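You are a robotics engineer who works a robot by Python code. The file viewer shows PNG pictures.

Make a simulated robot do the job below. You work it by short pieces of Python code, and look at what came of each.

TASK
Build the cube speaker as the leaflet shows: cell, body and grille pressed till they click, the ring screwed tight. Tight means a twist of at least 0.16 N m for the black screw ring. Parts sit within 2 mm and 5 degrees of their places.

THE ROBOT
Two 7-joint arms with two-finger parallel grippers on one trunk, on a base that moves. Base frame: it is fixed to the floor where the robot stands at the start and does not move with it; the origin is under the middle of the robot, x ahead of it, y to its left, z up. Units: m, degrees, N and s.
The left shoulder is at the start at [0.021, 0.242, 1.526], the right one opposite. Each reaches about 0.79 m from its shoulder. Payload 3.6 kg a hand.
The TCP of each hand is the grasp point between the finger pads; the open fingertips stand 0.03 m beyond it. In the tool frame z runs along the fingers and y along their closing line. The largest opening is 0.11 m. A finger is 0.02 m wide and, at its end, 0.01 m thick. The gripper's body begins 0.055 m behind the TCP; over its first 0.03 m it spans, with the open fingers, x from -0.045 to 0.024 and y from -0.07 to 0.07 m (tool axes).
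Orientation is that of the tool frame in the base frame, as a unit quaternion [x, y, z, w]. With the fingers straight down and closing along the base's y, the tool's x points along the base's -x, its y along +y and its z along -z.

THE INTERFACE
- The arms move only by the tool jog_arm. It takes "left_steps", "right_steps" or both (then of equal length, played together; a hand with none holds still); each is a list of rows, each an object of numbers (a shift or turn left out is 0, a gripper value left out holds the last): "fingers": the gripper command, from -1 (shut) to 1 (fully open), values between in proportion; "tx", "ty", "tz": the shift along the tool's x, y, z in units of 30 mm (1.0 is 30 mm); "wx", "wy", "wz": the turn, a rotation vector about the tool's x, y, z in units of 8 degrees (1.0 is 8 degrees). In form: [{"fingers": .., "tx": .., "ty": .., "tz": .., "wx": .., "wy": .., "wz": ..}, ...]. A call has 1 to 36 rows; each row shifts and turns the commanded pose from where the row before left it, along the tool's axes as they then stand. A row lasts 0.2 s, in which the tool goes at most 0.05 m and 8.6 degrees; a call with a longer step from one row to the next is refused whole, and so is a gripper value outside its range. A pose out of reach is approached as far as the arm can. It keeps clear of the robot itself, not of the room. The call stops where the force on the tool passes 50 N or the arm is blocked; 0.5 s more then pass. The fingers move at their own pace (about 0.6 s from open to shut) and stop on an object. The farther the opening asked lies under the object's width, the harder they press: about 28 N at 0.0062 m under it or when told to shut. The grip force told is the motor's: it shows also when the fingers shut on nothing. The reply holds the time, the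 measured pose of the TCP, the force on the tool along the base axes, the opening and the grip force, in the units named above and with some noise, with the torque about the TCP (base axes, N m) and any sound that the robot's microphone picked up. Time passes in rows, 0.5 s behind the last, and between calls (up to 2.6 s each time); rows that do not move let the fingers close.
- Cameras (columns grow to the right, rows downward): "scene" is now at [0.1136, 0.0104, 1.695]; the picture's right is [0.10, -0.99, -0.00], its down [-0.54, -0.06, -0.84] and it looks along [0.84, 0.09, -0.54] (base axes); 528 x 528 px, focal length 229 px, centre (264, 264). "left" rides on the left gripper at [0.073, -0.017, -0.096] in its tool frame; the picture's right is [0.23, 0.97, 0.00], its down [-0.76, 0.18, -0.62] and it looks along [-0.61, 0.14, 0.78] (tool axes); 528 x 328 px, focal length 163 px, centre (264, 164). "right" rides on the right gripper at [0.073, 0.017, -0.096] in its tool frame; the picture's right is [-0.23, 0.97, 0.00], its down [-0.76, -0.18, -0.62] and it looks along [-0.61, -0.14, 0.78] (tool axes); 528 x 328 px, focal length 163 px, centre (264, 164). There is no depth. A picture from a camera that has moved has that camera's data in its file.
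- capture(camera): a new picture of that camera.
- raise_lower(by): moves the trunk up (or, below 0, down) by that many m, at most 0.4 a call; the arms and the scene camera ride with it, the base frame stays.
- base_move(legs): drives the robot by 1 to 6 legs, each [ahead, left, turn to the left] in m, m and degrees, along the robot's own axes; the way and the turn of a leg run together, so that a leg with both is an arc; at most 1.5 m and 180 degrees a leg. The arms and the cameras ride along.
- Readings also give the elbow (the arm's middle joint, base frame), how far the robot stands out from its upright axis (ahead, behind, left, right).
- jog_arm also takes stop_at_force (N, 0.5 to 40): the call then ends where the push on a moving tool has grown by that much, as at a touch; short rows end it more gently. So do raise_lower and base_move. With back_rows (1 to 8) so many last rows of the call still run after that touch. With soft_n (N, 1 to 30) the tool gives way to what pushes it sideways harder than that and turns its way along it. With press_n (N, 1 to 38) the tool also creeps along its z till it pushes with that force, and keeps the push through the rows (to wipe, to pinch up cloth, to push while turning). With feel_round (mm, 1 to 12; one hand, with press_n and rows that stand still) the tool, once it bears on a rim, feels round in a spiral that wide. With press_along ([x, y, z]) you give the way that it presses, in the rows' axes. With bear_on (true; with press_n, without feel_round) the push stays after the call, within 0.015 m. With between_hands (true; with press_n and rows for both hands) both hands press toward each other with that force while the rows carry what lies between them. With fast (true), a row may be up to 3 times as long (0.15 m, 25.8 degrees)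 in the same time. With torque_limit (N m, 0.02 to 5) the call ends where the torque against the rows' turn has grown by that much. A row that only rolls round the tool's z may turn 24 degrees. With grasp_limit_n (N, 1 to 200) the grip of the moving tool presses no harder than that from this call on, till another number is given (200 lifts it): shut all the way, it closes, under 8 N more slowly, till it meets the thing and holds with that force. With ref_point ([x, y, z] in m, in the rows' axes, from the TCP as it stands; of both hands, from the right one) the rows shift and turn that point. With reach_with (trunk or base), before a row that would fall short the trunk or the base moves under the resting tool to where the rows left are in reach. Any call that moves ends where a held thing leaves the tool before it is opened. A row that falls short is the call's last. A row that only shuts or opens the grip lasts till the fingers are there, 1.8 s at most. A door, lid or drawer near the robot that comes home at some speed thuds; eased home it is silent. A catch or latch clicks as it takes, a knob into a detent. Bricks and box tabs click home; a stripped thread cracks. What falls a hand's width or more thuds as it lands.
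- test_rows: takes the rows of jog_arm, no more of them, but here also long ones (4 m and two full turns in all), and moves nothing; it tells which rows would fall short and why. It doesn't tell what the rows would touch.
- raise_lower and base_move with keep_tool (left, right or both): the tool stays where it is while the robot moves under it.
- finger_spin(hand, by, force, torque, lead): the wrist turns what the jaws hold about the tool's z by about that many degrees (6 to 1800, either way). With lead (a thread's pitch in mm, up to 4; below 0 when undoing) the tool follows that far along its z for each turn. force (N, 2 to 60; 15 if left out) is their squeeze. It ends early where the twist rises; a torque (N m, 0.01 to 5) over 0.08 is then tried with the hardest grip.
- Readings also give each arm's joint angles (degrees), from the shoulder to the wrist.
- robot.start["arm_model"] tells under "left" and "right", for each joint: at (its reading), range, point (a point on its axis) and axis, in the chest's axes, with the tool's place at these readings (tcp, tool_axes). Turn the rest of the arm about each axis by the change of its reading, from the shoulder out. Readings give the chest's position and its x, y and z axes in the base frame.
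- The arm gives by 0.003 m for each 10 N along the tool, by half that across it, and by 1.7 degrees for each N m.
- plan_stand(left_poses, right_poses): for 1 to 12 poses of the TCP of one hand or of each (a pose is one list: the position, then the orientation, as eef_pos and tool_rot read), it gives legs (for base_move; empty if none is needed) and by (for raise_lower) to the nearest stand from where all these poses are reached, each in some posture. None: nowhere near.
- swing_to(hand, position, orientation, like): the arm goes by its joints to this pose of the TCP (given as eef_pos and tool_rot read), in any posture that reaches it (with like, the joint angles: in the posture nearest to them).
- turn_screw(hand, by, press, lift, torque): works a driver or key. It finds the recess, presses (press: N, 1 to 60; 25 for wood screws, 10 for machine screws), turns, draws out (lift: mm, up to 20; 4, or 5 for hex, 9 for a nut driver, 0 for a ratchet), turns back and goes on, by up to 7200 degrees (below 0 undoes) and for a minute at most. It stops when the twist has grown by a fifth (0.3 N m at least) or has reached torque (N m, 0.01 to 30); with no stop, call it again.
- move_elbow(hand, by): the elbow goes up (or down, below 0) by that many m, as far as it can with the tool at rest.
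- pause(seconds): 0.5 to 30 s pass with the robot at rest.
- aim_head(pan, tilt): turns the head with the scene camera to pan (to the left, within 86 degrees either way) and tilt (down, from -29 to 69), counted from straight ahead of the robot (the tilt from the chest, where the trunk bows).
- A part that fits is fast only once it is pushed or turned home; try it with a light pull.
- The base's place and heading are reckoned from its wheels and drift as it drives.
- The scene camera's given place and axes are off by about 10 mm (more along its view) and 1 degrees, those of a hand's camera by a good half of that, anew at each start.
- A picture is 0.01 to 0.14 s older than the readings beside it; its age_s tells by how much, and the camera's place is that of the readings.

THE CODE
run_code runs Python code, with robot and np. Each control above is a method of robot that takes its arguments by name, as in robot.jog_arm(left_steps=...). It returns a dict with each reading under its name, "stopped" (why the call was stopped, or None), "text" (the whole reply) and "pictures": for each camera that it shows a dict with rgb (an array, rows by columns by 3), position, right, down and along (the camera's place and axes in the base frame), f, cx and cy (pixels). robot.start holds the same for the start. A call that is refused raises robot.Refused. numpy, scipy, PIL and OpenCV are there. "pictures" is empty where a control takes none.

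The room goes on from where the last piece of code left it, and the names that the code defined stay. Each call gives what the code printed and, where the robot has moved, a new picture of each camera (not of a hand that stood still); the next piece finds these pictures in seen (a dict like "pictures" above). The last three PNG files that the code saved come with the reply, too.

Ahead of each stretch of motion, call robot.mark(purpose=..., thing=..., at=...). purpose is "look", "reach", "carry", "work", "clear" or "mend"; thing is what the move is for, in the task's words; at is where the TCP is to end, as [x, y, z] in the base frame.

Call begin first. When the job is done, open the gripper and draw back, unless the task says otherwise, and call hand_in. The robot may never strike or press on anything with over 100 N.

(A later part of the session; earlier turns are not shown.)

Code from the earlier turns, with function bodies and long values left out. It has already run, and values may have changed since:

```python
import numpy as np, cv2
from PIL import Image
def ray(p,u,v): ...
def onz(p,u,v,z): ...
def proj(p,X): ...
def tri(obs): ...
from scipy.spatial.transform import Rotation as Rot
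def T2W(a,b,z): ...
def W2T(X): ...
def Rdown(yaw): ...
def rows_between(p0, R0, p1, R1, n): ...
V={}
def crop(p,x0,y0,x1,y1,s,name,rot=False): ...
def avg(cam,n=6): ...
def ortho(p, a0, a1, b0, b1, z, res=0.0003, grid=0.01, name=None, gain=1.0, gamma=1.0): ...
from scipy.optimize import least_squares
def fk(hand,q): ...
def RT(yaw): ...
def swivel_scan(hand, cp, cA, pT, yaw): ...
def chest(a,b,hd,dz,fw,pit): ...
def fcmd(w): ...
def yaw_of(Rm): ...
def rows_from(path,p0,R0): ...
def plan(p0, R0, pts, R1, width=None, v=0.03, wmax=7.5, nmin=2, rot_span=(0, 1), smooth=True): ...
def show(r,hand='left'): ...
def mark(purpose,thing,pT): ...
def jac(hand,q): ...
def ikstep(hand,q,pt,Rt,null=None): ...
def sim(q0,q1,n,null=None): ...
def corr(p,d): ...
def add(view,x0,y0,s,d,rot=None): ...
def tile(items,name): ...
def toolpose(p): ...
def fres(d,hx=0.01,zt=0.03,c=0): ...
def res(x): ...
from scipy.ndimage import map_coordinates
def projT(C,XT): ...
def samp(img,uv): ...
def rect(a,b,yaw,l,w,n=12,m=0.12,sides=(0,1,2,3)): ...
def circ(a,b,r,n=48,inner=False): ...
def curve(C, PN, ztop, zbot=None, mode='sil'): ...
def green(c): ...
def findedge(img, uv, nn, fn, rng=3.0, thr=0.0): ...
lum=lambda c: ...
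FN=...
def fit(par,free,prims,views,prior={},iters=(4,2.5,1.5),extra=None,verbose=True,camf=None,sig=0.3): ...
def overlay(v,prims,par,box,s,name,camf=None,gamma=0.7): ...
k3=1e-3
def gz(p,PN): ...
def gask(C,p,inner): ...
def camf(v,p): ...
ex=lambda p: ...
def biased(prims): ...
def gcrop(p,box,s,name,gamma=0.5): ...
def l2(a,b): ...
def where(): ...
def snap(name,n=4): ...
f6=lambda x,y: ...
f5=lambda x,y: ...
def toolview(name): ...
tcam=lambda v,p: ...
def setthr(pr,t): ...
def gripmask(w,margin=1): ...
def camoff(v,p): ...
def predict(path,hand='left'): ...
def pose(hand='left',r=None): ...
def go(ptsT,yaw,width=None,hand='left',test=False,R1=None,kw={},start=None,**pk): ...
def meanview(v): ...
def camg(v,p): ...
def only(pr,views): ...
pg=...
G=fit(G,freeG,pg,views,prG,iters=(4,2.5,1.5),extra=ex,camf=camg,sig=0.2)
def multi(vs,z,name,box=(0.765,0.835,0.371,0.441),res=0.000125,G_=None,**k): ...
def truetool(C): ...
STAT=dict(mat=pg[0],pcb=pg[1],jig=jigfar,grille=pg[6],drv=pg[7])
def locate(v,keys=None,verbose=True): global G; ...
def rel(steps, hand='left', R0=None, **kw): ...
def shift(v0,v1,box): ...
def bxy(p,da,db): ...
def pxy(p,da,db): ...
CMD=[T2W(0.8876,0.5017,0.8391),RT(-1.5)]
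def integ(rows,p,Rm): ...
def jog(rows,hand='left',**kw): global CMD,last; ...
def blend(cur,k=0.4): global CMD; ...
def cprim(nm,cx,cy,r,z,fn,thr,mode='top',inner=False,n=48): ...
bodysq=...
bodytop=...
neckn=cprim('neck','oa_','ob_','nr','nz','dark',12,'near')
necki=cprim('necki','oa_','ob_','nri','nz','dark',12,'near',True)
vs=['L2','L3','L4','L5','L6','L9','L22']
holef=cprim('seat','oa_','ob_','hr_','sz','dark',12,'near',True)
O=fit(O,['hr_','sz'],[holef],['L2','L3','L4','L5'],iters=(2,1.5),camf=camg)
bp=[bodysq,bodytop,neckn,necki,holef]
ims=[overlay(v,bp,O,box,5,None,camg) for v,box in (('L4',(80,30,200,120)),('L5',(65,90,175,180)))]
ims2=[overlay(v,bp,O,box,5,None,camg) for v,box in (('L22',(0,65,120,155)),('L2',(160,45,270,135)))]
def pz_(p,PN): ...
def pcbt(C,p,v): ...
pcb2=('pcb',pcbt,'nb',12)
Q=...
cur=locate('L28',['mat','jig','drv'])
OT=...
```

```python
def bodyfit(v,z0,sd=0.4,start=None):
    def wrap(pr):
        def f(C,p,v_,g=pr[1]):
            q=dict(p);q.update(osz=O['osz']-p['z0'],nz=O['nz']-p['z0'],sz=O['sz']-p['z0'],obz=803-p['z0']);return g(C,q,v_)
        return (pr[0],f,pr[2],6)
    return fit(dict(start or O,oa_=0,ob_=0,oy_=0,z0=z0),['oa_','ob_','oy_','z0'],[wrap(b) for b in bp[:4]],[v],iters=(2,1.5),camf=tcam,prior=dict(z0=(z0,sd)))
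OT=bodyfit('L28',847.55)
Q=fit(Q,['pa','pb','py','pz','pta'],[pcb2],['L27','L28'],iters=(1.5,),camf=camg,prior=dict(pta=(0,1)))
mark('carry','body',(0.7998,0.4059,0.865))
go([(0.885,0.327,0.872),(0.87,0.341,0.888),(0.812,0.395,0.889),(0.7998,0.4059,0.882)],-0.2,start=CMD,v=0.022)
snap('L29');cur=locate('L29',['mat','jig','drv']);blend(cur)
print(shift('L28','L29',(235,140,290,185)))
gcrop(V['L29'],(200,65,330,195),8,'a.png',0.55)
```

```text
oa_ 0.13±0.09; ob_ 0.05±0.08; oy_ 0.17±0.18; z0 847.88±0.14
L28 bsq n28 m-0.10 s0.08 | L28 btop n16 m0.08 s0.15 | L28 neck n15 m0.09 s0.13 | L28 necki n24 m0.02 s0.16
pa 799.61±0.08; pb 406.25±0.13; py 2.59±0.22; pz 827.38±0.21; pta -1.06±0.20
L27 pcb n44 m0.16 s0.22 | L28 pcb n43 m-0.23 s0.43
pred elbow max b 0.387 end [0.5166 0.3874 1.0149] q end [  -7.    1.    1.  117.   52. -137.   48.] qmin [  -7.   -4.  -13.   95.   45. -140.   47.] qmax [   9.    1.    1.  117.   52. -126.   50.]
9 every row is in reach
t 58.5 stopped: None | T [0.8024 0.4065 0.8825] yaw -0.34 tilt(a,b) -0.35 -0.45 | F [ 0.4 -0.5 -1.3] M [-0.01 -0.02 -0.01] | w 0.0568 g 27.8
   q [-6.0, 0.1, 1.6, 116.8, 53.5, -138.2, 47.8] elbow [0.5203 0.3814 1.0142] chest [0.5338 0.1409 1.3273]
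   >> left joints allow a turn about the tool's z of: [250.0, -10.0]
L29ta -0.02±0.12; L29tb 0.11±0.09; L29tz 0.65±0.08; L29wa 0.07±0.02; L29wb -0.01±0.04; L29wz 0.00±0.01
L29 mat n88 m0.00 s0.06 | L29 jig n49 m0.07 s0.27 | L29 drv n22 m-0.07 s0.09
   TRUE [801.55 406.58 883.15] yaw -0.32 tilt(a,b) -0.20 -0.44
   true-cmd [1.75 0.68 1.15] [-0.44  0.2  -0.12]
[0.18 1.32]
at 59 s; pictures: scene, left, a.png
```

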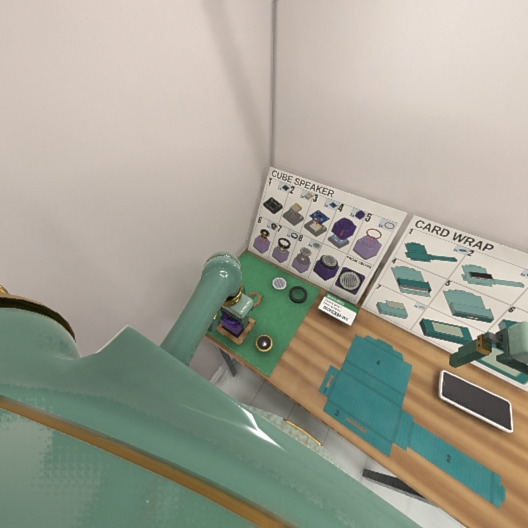

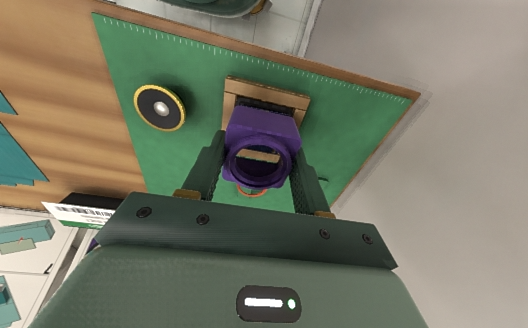

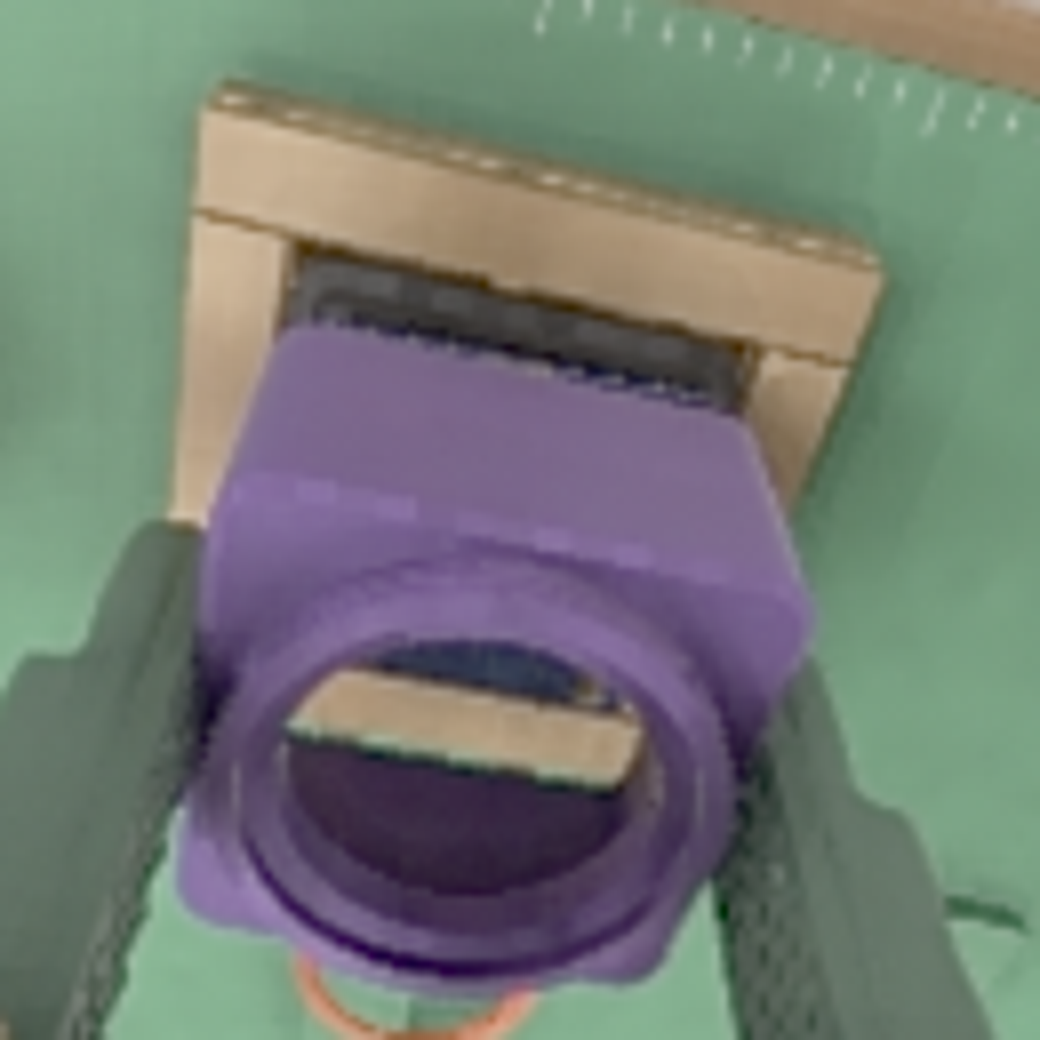

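```python
from scipy.ndimage import gaussian_filter
# template of the board in its own frame from L23 (still on its riser)
gx,gy=np.meshgrid(np.arange(-23,23.01,0.5),np.arange(-23,23.01,0.5),indexing='ij')
def boardpts(x):
    Rm=Rot.from_euler('zyx',[x[2],-x[4],x[5]],degrees=True)
    return (Rm.apply(np.stack([gx,gy,0*gx],-1).reshape(-1,3))+[x[0],x[1],x[3]])*k3
def boardimg(v,x,sg=0.0):
    uv=projT(camg(v,G),boardpts(x));im=np.log(lum(V[v]['rgb'])+10)
    val=map_coordinates(im,[uv[:,1]-.5,uv[:,0]-.5],order=3,mode='nearest').reshape(gx.shape)
    ok=((uv[:,1]>2)&(uv[:,1]<326)).reshape(gx.shape)
    return gaussian_filter(val,1.3)-gaussian_filter(val,7),ok
x_old=[G['pa'],G['pb'],G['py'],G['pz'],0,0]
T6,ok6=boardimg('L6',x_old);T22,_=boardimg('L22',x_old);T23,_=boardimg('L23',x_old);T5,ok5=boardimg('L5',x_old);T4,ok4=boardimg('L4',x_old)
Tm=(T22+T23+T6*ok6+T5*ok5+T4*ok4)/(2.+ok6+ok5+ok4)
mask=np.ones(gx.shape,bool)
for (ca_,cb_,r_) in ((-8,14,9),(-8,-14,9),(-21,0,10),(19,19.5,6),(19,-19.5,6)): mask&=np.hypot(gx-ca_,gy-cb_)>r_
mask&=~((abs(gx-3)<9)&(abs(gy)<9))
def pres(x,vs):
    o=[]
    for v in vs:
        I,ok=boardimg(v,x);o.append(((I-Tm)*mask*ok).ravel())
    return np.concatenate(o)
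for vs in (['L27'],['L28'],['L27','L28']):
    s=least_squares(pres,[799.7,406,1.3,827.7,0,0],args=(vs,),loss='soft_l1',f_scale=0.05,diff_step=None,x_scale=[1,1,1,1,1,1]);print(vs,s.x.round(2),s.cost)
Image.fromarray(np.clip(128+350*np.concatenate([Tm,boardimg('L27',s.x)[0],boardimg('L28',s.x)[0],Tm*mask],1),0,255).astype(np.uint8)[::-1,::-1]).resize((1116,279)).save('a.png')
ortho(camg('L28',G),0.755,0.845,0.36,0.45,0.8276,0.0001,0.005,'b.png',gain=1.2,gamma=0.6);
```

```text
['L27'] [799.61 406.09   1.77 828.79  -0.39  -0.33] 1.8295829753751447
['L28'] [799.65 406.09   1.6  828.48  -0.24  -0.3 ] 2.0347486169142557
['L27', 'L28'] [799.67 406.52   1.76 827.92  -0.47   0.15] 3.9153941322698356
at 59 s; pictures: a.png, b.png
```

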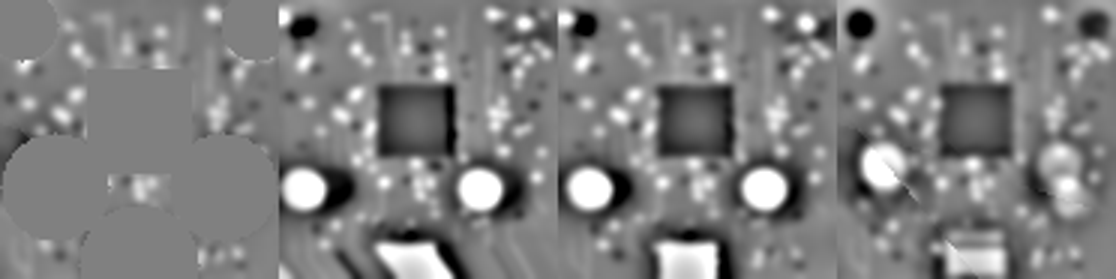

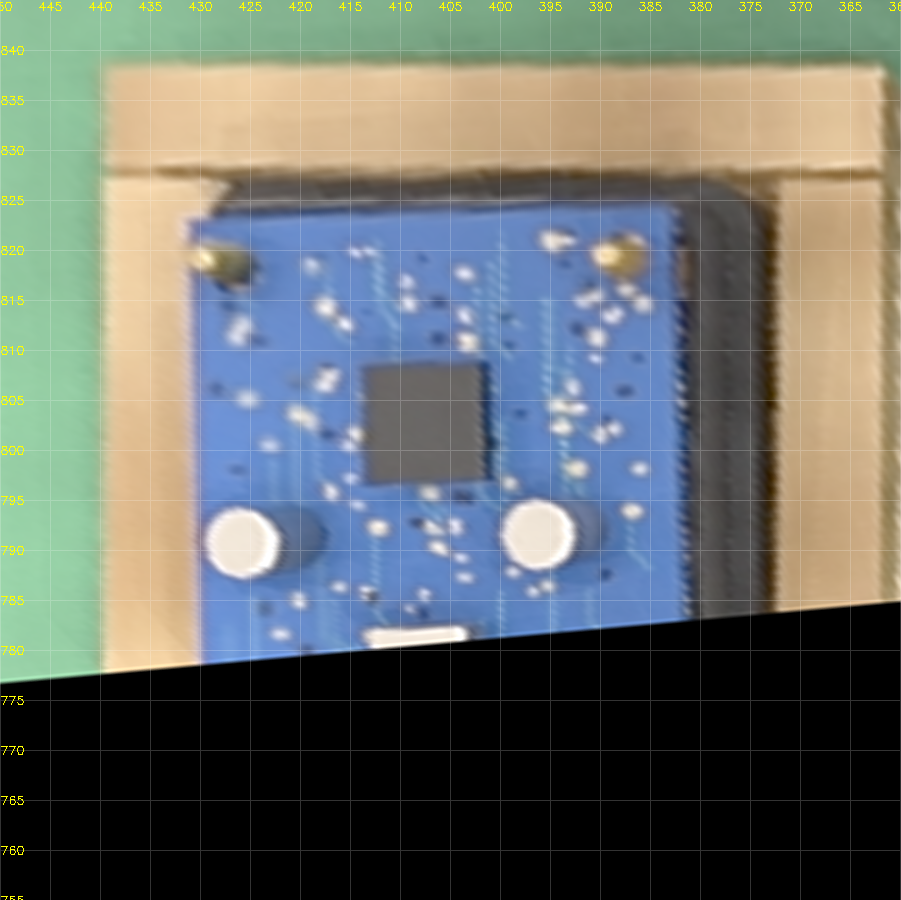

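```python
go((0.7995,0.4061,0.8775),-0.3,start=CMD,v=0.004,nmin=2)
snap('L30');cur=locate('L30',['mat','drv','jig']);blend(cur)
OT2=bodyfit('L30',847.7)
```

```text
pred elbow max b 0.390 end [0.5154 0.3897 1.0141] q end [  -7.    1.    1.  116.   52. -135.   47.] qmin [  -7.    1.    1.  116.   52. -136.   47.] qmax [  -6.    1.    1.  116.   52. -135.   47.]
2 every row is in reach
t 59.2 stopped: None | T [0.8    0.4064 0.8773] yaw -0.22 tilt(a,b) 0.28 -0.16 | F [ 0.3 -0.4 -0.3] M [ 0.02  0.02 -0.02] | w 0.0568 g 28.2
   q [-6.9, 1.3, 0.6, 116.4, 52.1, -135.2, 46.9] elbow [0.5172 0.3904 1.0126] chest [0.5337 0.1408 1.3273]
   >> left joints allow a turn about the tool's z of: [250.0, -10.0]
L30ta -0.29±0.12; L30tb -0.14±0.09; L30tz 0.10±0.08; L30wa 0.09±0.02; L30wb 0.03±0.04; L30wz -0.06±0.01
L30 mat n86 m-0.01 s0.06 | L30 drv n23 m0.01 s0.07 | L30 jig n35 m-0.06 s0.20
   TRUE [799.37 406.62 877.45] yaw -0.35 tilt(a,b) 0.23 -0.06
   true-cmd [-0.13  0.52 -0.05] [-0.06 -0.23 -0.05]
oa_ -0.24±0.09; ob_ 0.04±0.09; oy_ 0.22±0.21; z0 847.48±0.14
L30 bsq n25 m0.11 s0.09 | L30 btop n10 m-0.09 s0.14 | L30 neck n12 m-0.06 s0.07 | L30 necki n23 m-0.00 s0.17
at 59 s; pictures: scene, left
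```

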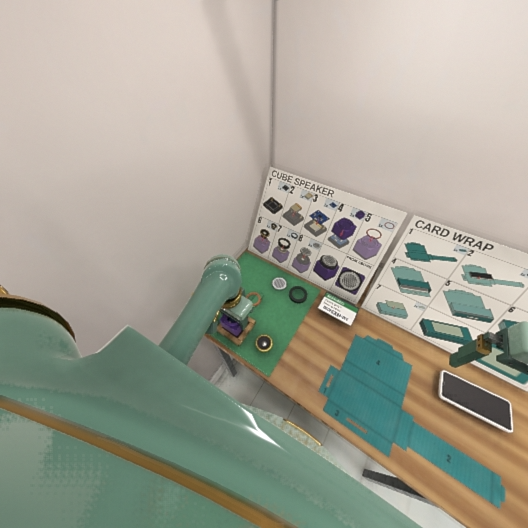

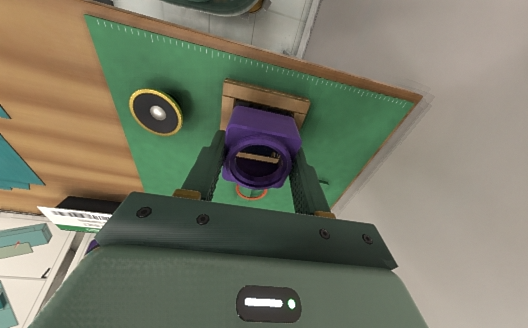

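```python
rel([(0.15,-0.45,-1.5)]+[(0,0,-1.3)]*10,R0=CMD[1],stop_at_force=5)
snap('L31');cur=locate('L31',['mat','drv','jig']);blend(cur)
gcrop(V['L31'],(200,70,330,200),8,'a.png',0.55)
```

```text
t 62.0 stopped: stopped in row 11 (left hand): the force on the tool changed by as much as was asked; the commanded pose now lies on the row's line, as far along as the tool got | T [0.7984 0.4063 0.8655] yaw -0.22 tilt(a,b) 0.14 -0.08 | F [0.4 0.6 2.2] M [ 0.12  0.07 -0.02] | w 0.0568 g 27.7
   q [-7.2, 2.7, -0.6, 114.3, 50.2, -131.0, 45.8] elbow [0.5139 0.3975 1.0115] chest [0.5336 0.1406 1.3273]
   >> left joints allow a turn about the tool's z of: [250.0, -20.0]
   >> heard: snap
   >> stopped in row 11 (left hand): the force on the tool changed by as much as was asked; the commanded pose now lies on the row's line, as far along as the tool got
L31ta 0.68±0.11; L31tb -0.81±0.08; L31tz 0.24±0.07; L31wa 0.09±0.02; L31wb -0.03±0.04; L31wz -0.04±0.01
L31 mat n84 m-0.01 s0.06 | L31 drv n23 m-0.00 s0.06 | L31 jig n22 m-0.06 s0.05
   TRUE [799.48 406.14 865.7 ] yaw -0.31 tilt(a,b) 0.13 0.08
   true-cmd [ 0.74 -0.71  0.32] [ 0.09 -0.03 -0.04]
at 62 s; pictures: scene, left, a.png
```

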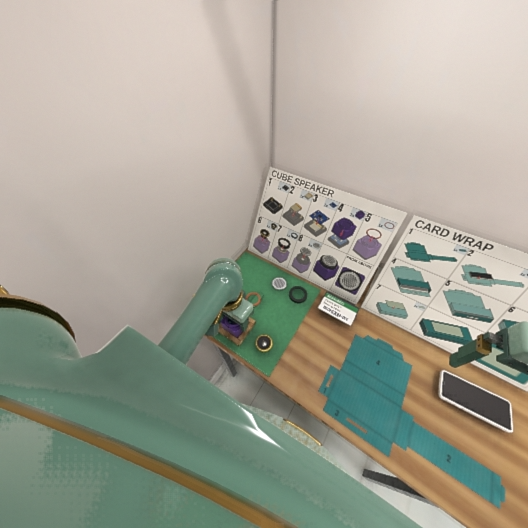

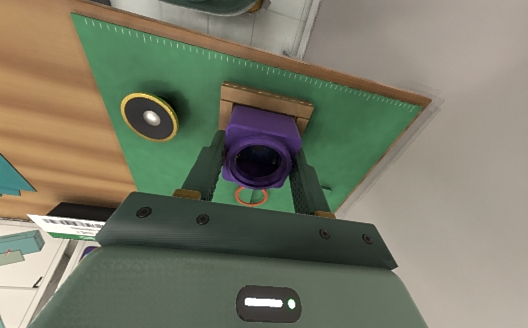

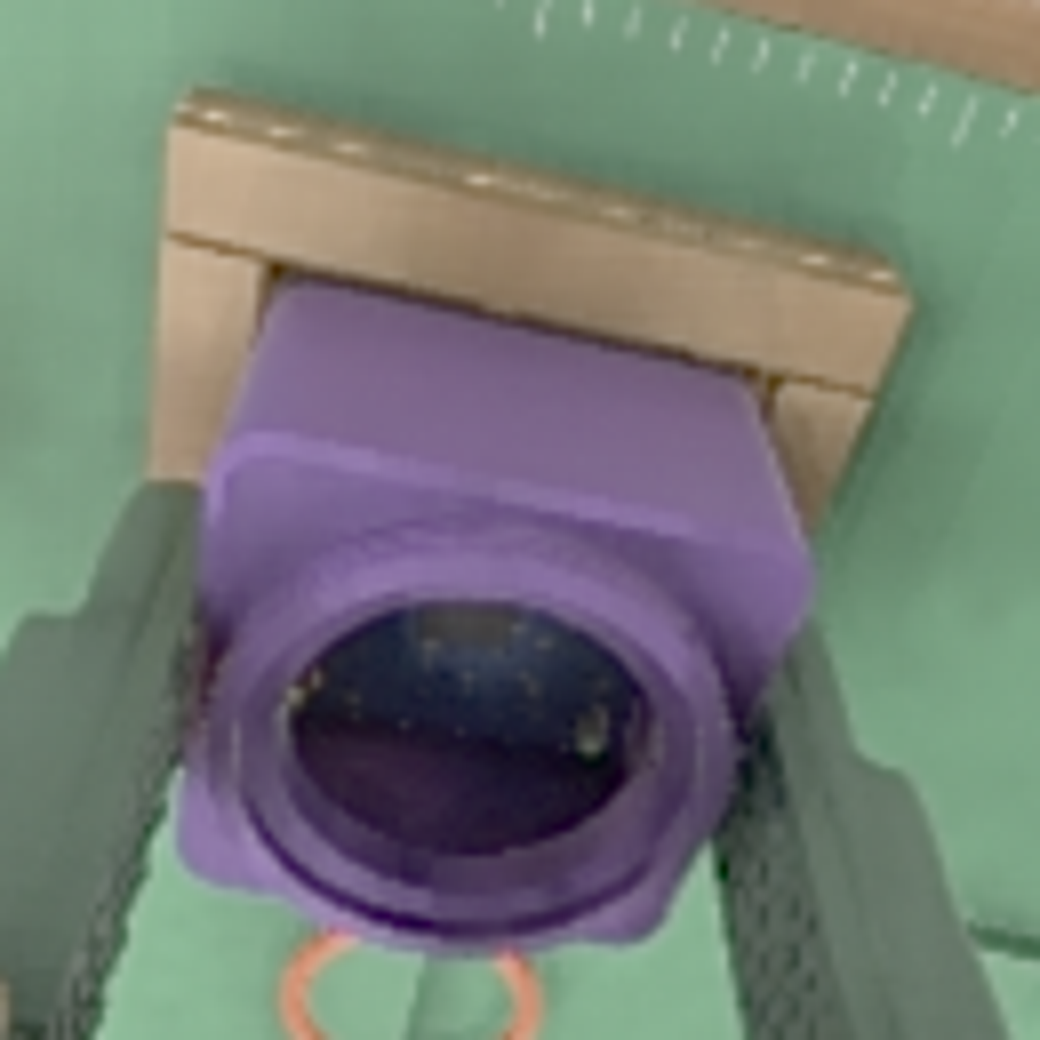

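```python
mark('work','body',(0.7995,0.4061,0.8655))
jog([{}]*4,press_n=15)
snap('L32');cur=locate('L32',['mat','drv','jig'])
rel([(0,0,2.2)]*3+[(0,0,1.2)]*2,R0=cur[1])
snap('L33');cur=locate('L33',['mat','drv','jig'])
for n,box in dict(inside=(245,146,275,160),neck=(240,175,280,190),jigNR=(216,80,232,98)).items():
    print(n,shift('L32','L33',box))
a=np.concatenate([V[k]['rgb'][70:200,200:330] for k in('L32','L33')],1)
Image.fromarray((255*(a/255)**0.5).astype(np.uint8)).resize((1300,650),Image.BICUBIC).save('a.png')
```

```text
t 63.0 stopped: None | T [0.7984 0.4062 0.8654] yaw -0.22 tilt(a,b) 0.22 0.06 | F [-1.5  0.  15.2] M [0.07 0.19 0.02] | w 0.0568 g 28.1
   q [-7.1, 2.7, -0.6, 114.1, 50.2, -130.9, 45.7] elbow [0.5101 0.3971 1.0136] chest [0.5325 0.1423 1.3273]
   >> left joints allow a turn about the tool's z of: [250.0, -20.0]
L32ta 0.72±0.11; L32tb -0.73±0.08; L32tz 0.22±0.07; L32wa 0.07±0.02; L32wb -0.01±0.04; L32wz -0.05±0.01
L32 mat n84 m-0.01 s0.06 | L32 drv n23 m-0.02 s0.08 | L32 jig n22 m-0.01 s0.10
   TRUE [799.52 406.07 865.55] yaw -0.33 tilt(a,b) 0.14 0.17
t 64.2 stopped: None | T [0.7997 0.4064 0.8681] yaw -0.22 tilt(a,b) 0.25 -0.05 | F [-0.2  2.5 -2. ] M [ 0.16  0.   -0.03] | w 0.0568 g 28.2
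   q [-7.3, 2.4, -0.4, 115.0, 50.4, -131.7, 45.9] elbow [0.5107 0.3969 1.0144] chest [0.5336 0.1418 1.3269]
   >> left joints allow a turn about the tool's z of: [250.0, -20.0]
L33ta -0.10±0.11; L33tb 0.16±0.09; L33tz 0.31±0.07; L33wa 0.05±0.02; L33wb -0.01±0.04; L33wz -0.08±0.01
L33 mat n85 m-0.01 s0.05 | L33 drv n23 m0.03 s0.07 | L33 jig n23 m-0.02 s0.13
   TRUE [799.32 406.07 868.23] yaw -0.37 tilt(a,b) 0.28 0.06
inside [-0.05  0.04]
neck [-0.08  0.01]
jigNR [ 0.45 -0.6 ]
at 64 s; pictures: scene, a.png
```

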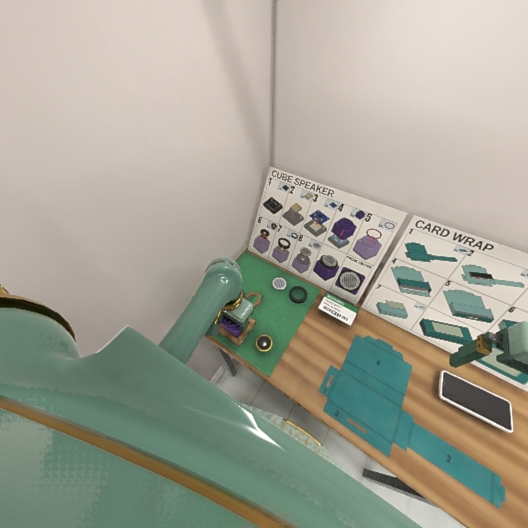

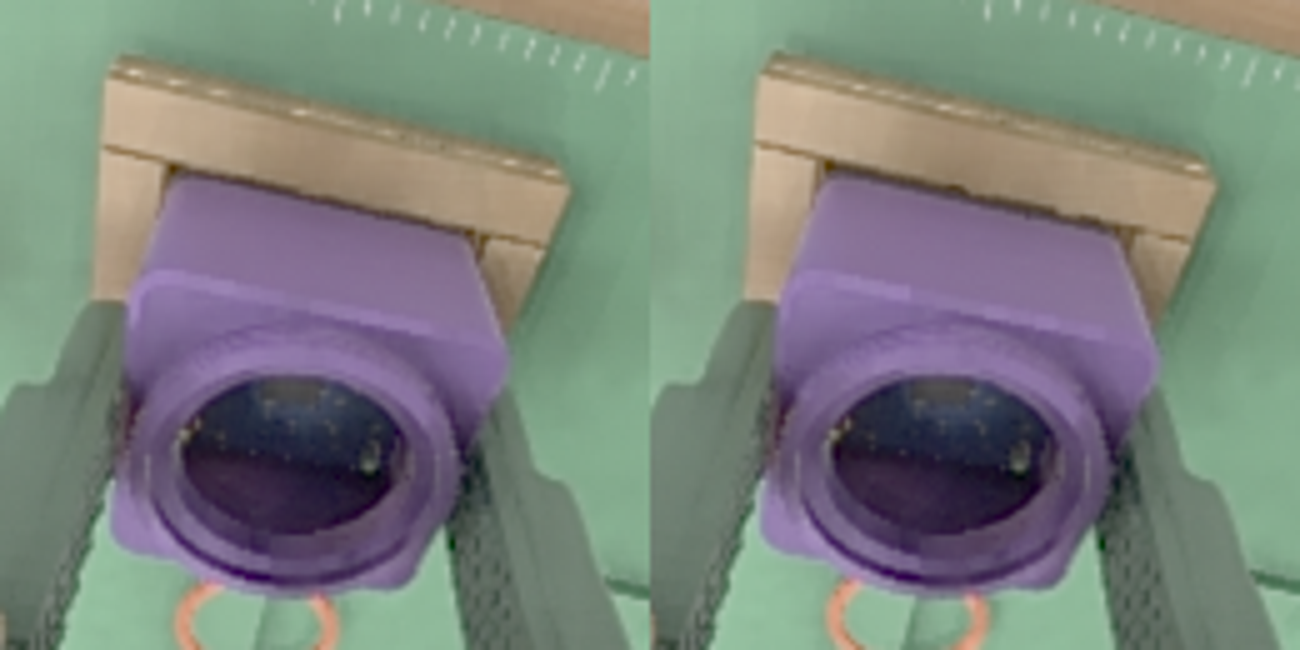

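```python
CMD=[cur[0].copy(),cur[1]]
mark('clear','body',(0.7995,0.4061,0.905))
rel([(0,0.3,-1.5),(0,0,-1.0),(0,0,-0.7),(0,0,0,0,0.072),(0,0,0)],R0=CMD[1])
snap('L34');cur=locate('L34',['mat','drv','jig']);blend(cur,0.7)
mark('reach','gasket',(0.8996,0.4152,0.8405))
p0,R0=CMD
path=plan(p0,R0,[T2W(*p) for p in [(0.803,0.4063,0.895),(0.82,0.407,0.905),(0.87,0.412,0.90),(0.8996,0.4152,0.872),(0.8996,0.4152,0.852)]],RT(0),0.056,v=0.025)
path=[(p,Rn,(f if W2T(p)[0]>0.85 else None)) for p,Rn,f in path];assert predict(path)<0.515
jog(rows_from(path,p0,R0))
snap('L35');cur=locate('L35',['mat','jig']);blend(cur)
gp=[setthr(pg[2],10),setthr(pg[3],10)]
overlay('L35',gp+[STAT['jig']],G,(150,0,380,200),5,'a.png',camg);
```

```text
t 65.5 stopped: None | T [0.7986 0.4049 0.8658] yaw -0.22 tilt(a,b) 0.25 -0.05 | F [-0.4  0.2 -0.2] M [ 0.03  0.03 -0.04] | w 0.072 g 0.1
   q [-7.4, 2.6, -0.5, 114.6, 50.2, -131.0, 45.6] elbow [0.5132 0.3941 1.0112] chest [0.5333 0.1415 1.3269]
   >> left joints allow a turn about the tool's z of: [250.0, -20.0]
L34ta 0.20±0.11; L34tb 1.21±0.09; L34tz 0.29±0.07; L34wa 0.02±0.02; L34wb 0.02±0.04; L34wz -0.05±0.01
L34 mat n82 m-0.01 s0.05 | L34 drv n23 m0.04 s0.11 | L34 jig n21 m0.03 s0.06
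   TRUE [798.54 405.94 866.26] yaw -0.34 tilt(a,b) 0.26 -0.01
   true-cmd [-0.78 -0.43  1.23] [-0.07  0.02  0.02]
pred elbow max b 0.414 end [0.6108 0.4143 1.0226] q end [  11.    5.   -4.   92.   49. -124.   43.] qmin [  -7.   -3.   -4.   92.   49. -146.   43.] qmax [  11.    5.    4.  118.   55. -124.   50.]
t 67.8 stopped: None | T [0.9002 0.4156 0.8519] yaw -0.00 tilt(a,b) -0.06 0.22 | F [-0.2 -0.1 -0.6] M [-0.01 -0.01  0.02] | w 0.0557 g 0.0
   q [11.1, 4.5, -2.9, 91.9, 48.2, -124.3, 43.2] elbow [0.6112 0.413  1.0233] chest [0.5349 0.1424 1.3275]
   >> left joints allow a turn about the tool's z of: [240.0, -50.0]
L35ta 0.46±0.07; L35tb -0.18±0.08; L35tz 0.86±0.05; L35wa 0.03±0.02; L35wb 0.02±0.03; L35wz 0.01±0.03
L35 mat n50 m-0.00 s0.04 | L35 jig n45 m-0.02 s0.07
   TRUE [900.09 415.44 852.93] yaw 0.04 tilt(a,b) -0.11 0.18
   true-cmd [0.49 0.24 0.93] [0.18 0.11 0.04]
at 68 s; pictures: scene, left, a.png
```

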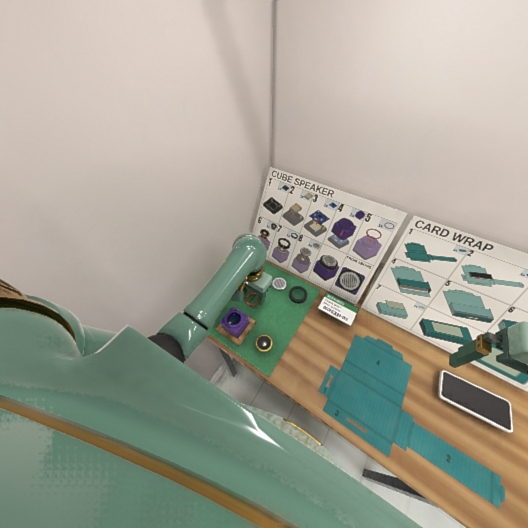

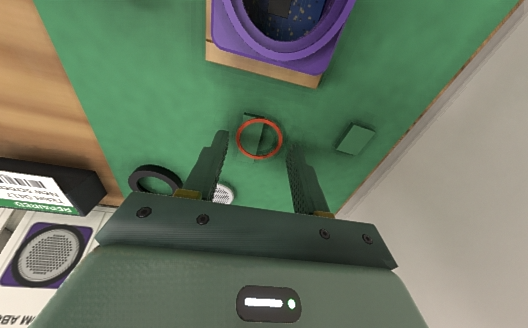

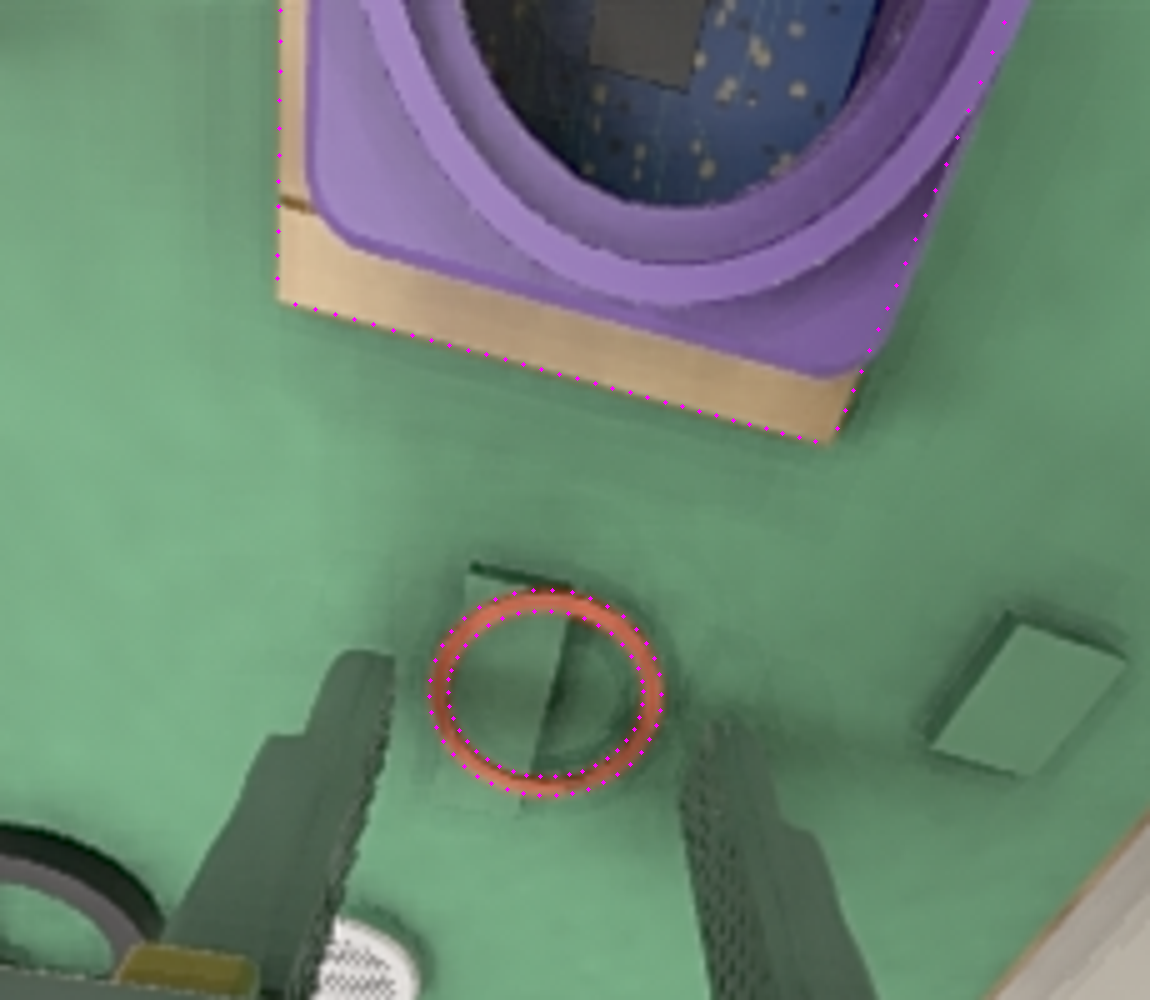

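```python
go((0.8995,0.4145,0.8407),0,0.052,start=CMD,v=0.006,nmin=3)
snap('L36');cur=locate('L36',['mat','jig']);blend(cur)
gk=fit(dict(G,b_g=0.3,gro=22.5,gri=19.7),['ga','gb','gz','gro','gri','gt'],gp,['L4','L5','L6','L7','L22','L23','L28','L35','L36'],iters=(1.5,1.5),camf=camg,prior=dict(gt=(1.5,0.5)))
# neck on the assembled body
N=dict(O,oa_=799.4,ob_=406.1,oy_=-0.1,osz=O['osz']+18,nz=O['nz']+18,sz=O['sz']+18,obz=821)
n_out=cprim('nout','oa_','ob_','nr','nz','dark',6,'top',False,96)
n_in=cprim('nin','oa_','ob_','nri','nz','dark',6,'top',True,96)
n_hole=cprim('nhole','oa_','ob_','hr_','sz','dark',6,'top',True,96)
N=fit(N,['oa_','ob_','nz','nr','nri','hr_','sz'],[n_out,n_in,n_hole],['L34','L35','L36'],iters=(3,2,1.5),camf=camg)
overlay('L36',gp+[n_out,n_in,n_hole],dict(gk,**{k:N[k] for k in('oa_','ob_','nz','nr','nri','hr_','sz')}),(170,0,380,190),5,'a.png',camg);
```

```text
pred elbow max b 0.416 end [0.6101 0.4158 1.0228] q end [  11.    5.   -4.   90.   47. -120.   42.] qmin [  11.    5.   -4.   90.   47. -123.   42.] qmax [  11.    5.   -3.   91.   48. -120.   43.]
3 every row is in reach
t 68.7 stopped: None | T [0.8997 0.4144 0.8403] yaw -0.00 tilt(a,b) -0.06 0.22 | F [-0.4  0.2 -0.6] M [-0.02  0.02 -0.01] | w 0.0519 g 0.0
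   q [11.0, 5.2, -4.1, 89.7, 46.8, -120.6, 42.0] elbow [0.6123 0.4151 1.0213] chest [0.5349 0.1424 1.3275]
   >> left joints allow a turn about the tool's z of: [240.0, -50.0]
L36ta 0.08±0.06; L36tb -0.42±0.07; L36tz 0.32±0.04; L36wa 0.04±0.02; L36wb 0.02±0.03; L36wz 0.08±0.03
L36 mat n46 m-0.00 s0.04 | L36 jig n45 m-0.02 s0.08
   TRUE [899.72 413.87 840.51] yaw 0.06 tilt(a,b) -0.14 0.23
   true-cmd [ 0.22 -0.63 -0.19] [0.23 0.14 0.06]
ga 899.69±0.02; gb 415.23±0.02; gz 812.20±0.04; gro 22.63±0.02; gri 19.71±0.02; gt 0.87±0.07
L4 g1 n40 m0.07 s0.06 | L4 g2 n40 m0.02 s0.05 | L5 g1 n40 m0.04 s0.06 | L5 g2 n40 m-0.00 s0.09 | L6 g1 n40 m0.01 s0.08 | L6 g2 n40 m-0.01 s0.11 | L7 g1 n40 m-0.04 s0.05 | L7 g2 n40 m-0.08 s0.05 | L22 g1 n36 m0.00 s0.08 | L22 g2 n40 m-0.02 s0.07 | L23 g1 n37 m-0.03 s0.07 | L23 g2 n40 m-0.01 s0.09 | L28 g1 n35 m0.08 s0.09 | L28 g2 n40 m0.05 s0.09 | L35 g1 n40 m0.01 s0.09 | L35 g2 n40 m0.02 s0.06 | L36 g1 n37 m0.00 s0.14 | L36 g2 n40 m0.01 s0.07
oa_ 799.05±0.03; ob_ 405.99±0.02; nz 867.12±0.07; nr 25.93±0.03; nri 23.01±0.02; hr_ 19.32±0.03; sz 862.90±0.09
L34 nout n49 m0.26 s1.09 | L34 nin n95 m0.32 s1.07 | L34 nhole n75 m-0.08 s0.74 | L35 nout n40 m-0.38 s0.25 | L35 nin n38 m0.22 s0.21 | L35 nhole n35 m0.28 s0.26 | L36 nout n38 m0.57 s0.46 | L36 nin n36 m-0.82 s0.51 | L36 nhole n35 m-0.25 s0.74
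at 69 s; pictures: scene, left, a.png
```

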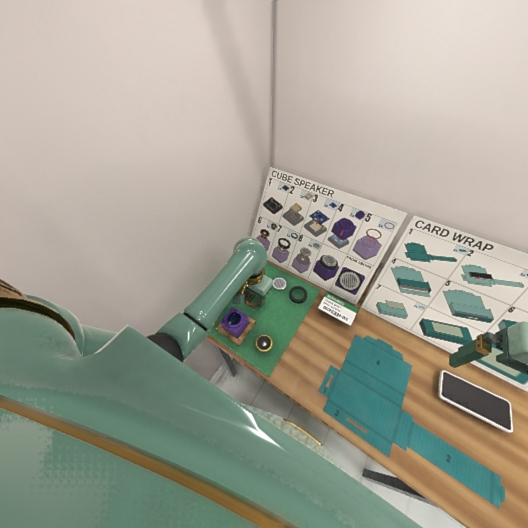

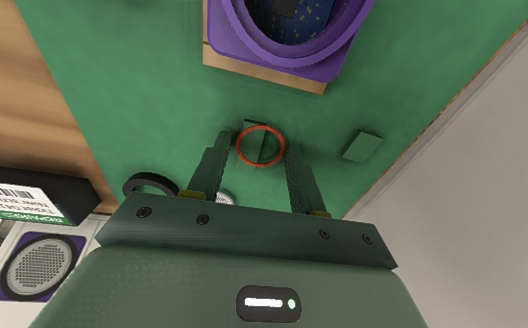

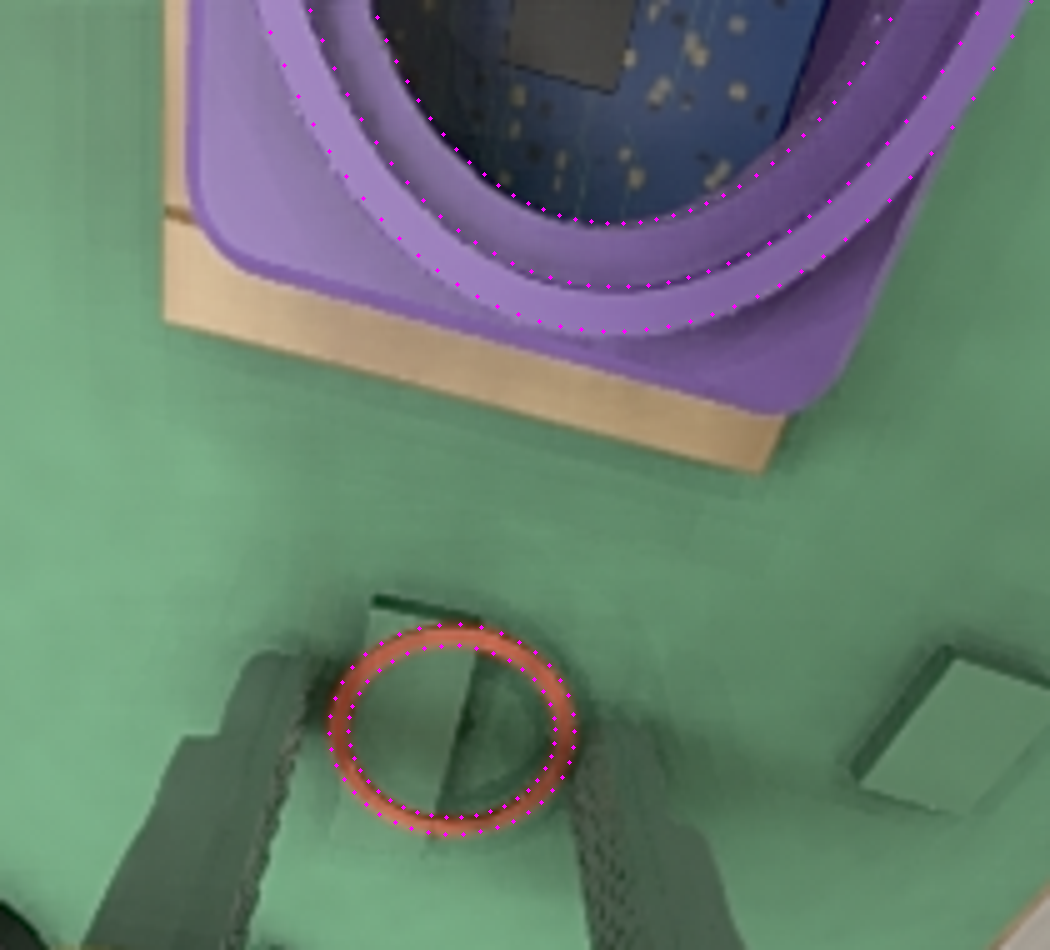

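```python
jog([dict(fingers=-1.0),dict(fingers=-1.0)],grasp_limit_n=5)
snap('L37');cur=locate('L37',['mat','jig']);blend(cur)
gt_=fit(dict(gk,ga=0,gb=0,gz=-28.3,gta=0,gtb=0),['ga','gb','gz','gta'],gp,['L37'],iters=(2,1.5),camf=tcam,prior=dict(gz=(-28.3,0.3),gta=(0,0.5)))
N=fit(dict(N,nz=866.2,sz=863,nr=26,nri=23.1,hr_=19.1),['oa_','ob_','nz','nr','nri','hr_','sz'],[n_out,n_in,n_hole],['L35','L36','L37'],iters=(2,1.5),camf=camg,prior=dict(nz=(866.2,0.3),sz=(863,0.3)))
overlay('L37',gp,gt_,(205,100,325,195),9,'a.png',tcam);
```

```text
t 69.9 stopped: None | T [0.9016 0.415  0.8395] yaw -0.00 tilt(a,b) -0.11 -0.03 | F [-0.1  0.9  1.2] M [-0.01  0.02  0.02] | w 0.0451 g 4.1
   q [11.0, 5.3, -4.0, 89.6, 46.9, -120.4, 41.8] elbow [0.6106 0.4158 1.0246] chest [0.5349 0.1425 1.3275]
   >> left joints allow a turn about the tool's z of: [240.0, -50.0]
L37ta -0.40±0.06; L37tb -0.37±0.07; L37tz 0.34±0.04; L37wa 0.01±0.02; L37wb -0.06±0.03; L37wz 0.12±0.03
L37 mat n47 m-0.01 s0.04 | L37 jig n44 m-0.02 s0.12
   TRUE [900.13 414.48 840.56] yaw 0.07 tilt(a,b) -0.06 0.04
   true-cmd [ 0.55  0.23 -0.07] [-0.05  0.    0.04]
ga -0.08±0.15; gb -0.17±0.06; gz -28.41±0.25; gta 0.12±0.14
L37 g1 n28 m0.00 s0.06 | L37 g2 n40 m-0.00 s0.06
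oa_ 799.66±0.06; ob_ 406.23±0.03; nz 867.19±0.22; nr 25.64±0.08; nri 22.80±0.07; hr_ 18.97±0.06; sz 862.65±0.25
L35 nout n40 m-0.87 s0.20 | L35 nin n38 m0.97 s0.17 | L35 nhole n38 m0.56 s0.41 | L36 nout n38 m0.01 s0.28 | L36 nin n38 m0.03 s0.13 | L36 nhole n35 m-0.17 s0.51 | L37 nout n38 m0.80 s0.24 | L37 nin n36 m-0.80 s0.42 | L37 nhole n32 m-0.83 s0.52
at 70 s; pictures: scene, left, a.png
```

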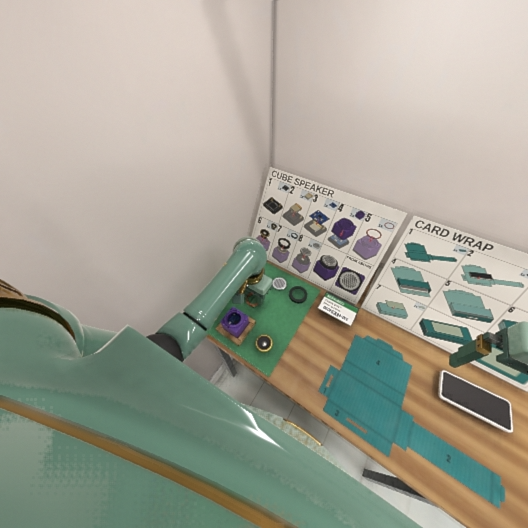

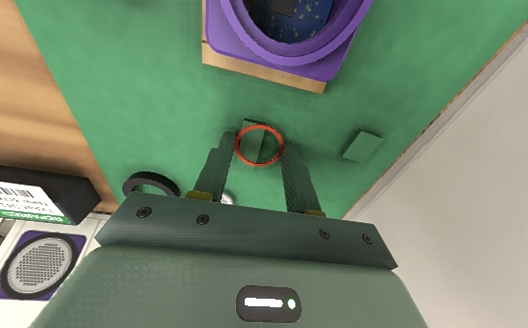

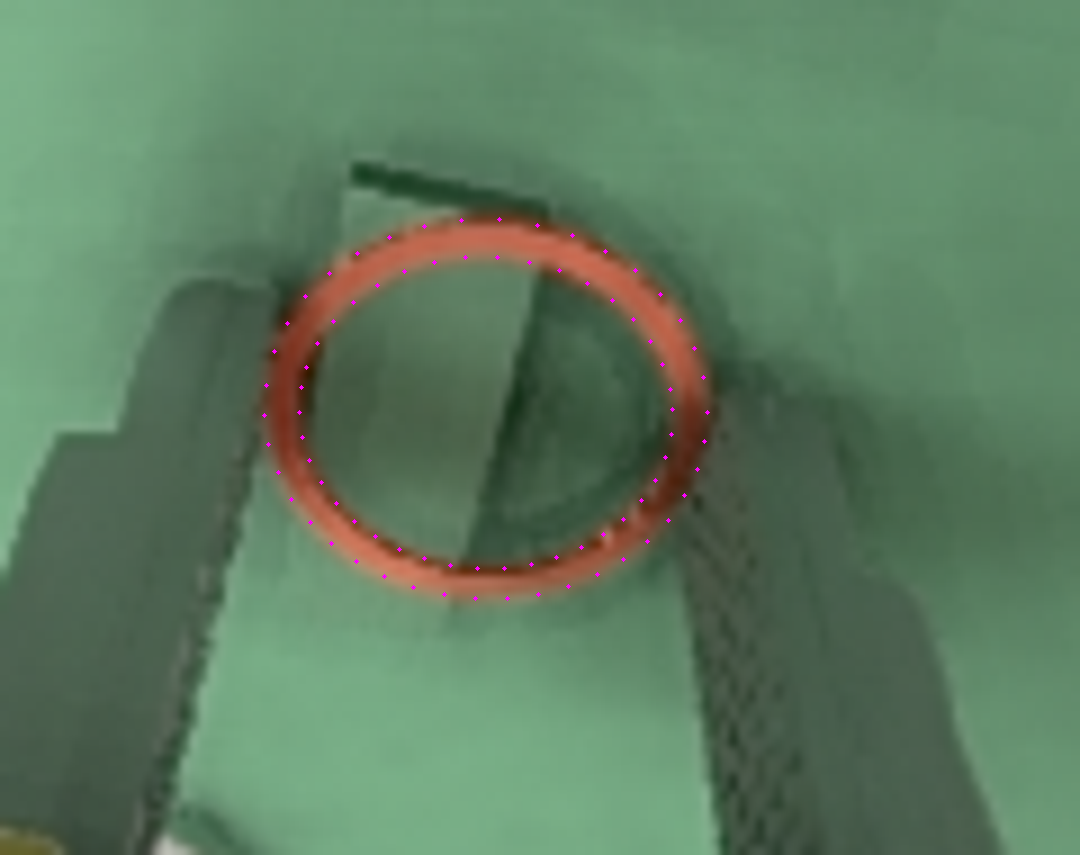

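```python
mark('carry','gasket',(0.7995,0.4063,0.8965))
go([(0.899,0.4145,0.865),(0.875,0.4125,0.898),(0.84,0.4095,0.907),(0.806,0.4068,0.906),(0.7992,0.4063,0.9005)],0,start=CMD,v=0.022)
snap('L38');cur=locate('L38',['mat','drv']);blend(cur)
gt2=fit(gt_,['ga','gb','gz','gta'],[(n,f,'gr',10) for n,f,_,_ in gp],['L38'],iters=(2,1.5),camf=tcam,prior=dict(gz=(-28.4,0.3),gta=(0,0.5)))
gcrop(V['L38'],(205,85,325,195),9,'a.png',0.7)
```

```text
pred elbow max b 0.412 end [0.5223 0.3702 1.0143] q end [  -6.   -3.    3.  120.   55. -144.   50.] qmin [  -6.   -4.   -3.   92.   48. -147.   43.] qmax [  11.    5.    4.  120.   55. -123.   50.]
9 every row is in reach
t 72.0 stopped: None | T [0.7989 0.4079 0.9013] yaw 0.14 tilt(a,b) 0.00 0.00 | F [ 0.6 -1.2  0.3] M [-0.03  0.01  0.02] | w 0.0451 g 2.8
   q [-5.7, -3.2, 3.7, 120.2, 54.9, -145.0, 49.3] elbow [0.523  0.3712 1.0125] chest [0.5347 0.1427 1.3275]
   >> left joints allow a turn about the tool's z of: [250.0, 0.0]
L38ta 0.35±0.14; L38tb -0.01±0.19; L38tz 0.42±0.09; L38wa 0.01±0.03; L38wb 0.00±0.04; L38wz -0.05±0.02
L38 mat n92 m0.00 s0.06 | L38 drv n23 m-0.07 s0.10
   TRUE [798.86 407.48 901.5 ] yaw 0.03 tilt(a,b) 0.01 0.04
   true-cmd [-0.34  1.18  1.  ] [ 0.04 -0.01  0.03]
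ga -0.14±0.15; gb -0.26±0.07; gz -28.34±0.25; gta 0.08±0.14
L38 g1 n29 m0.12 s0.11 | L38 g2 n40 m0.09 s0.13
at 72 s; pictures: scene, left, a.png
```

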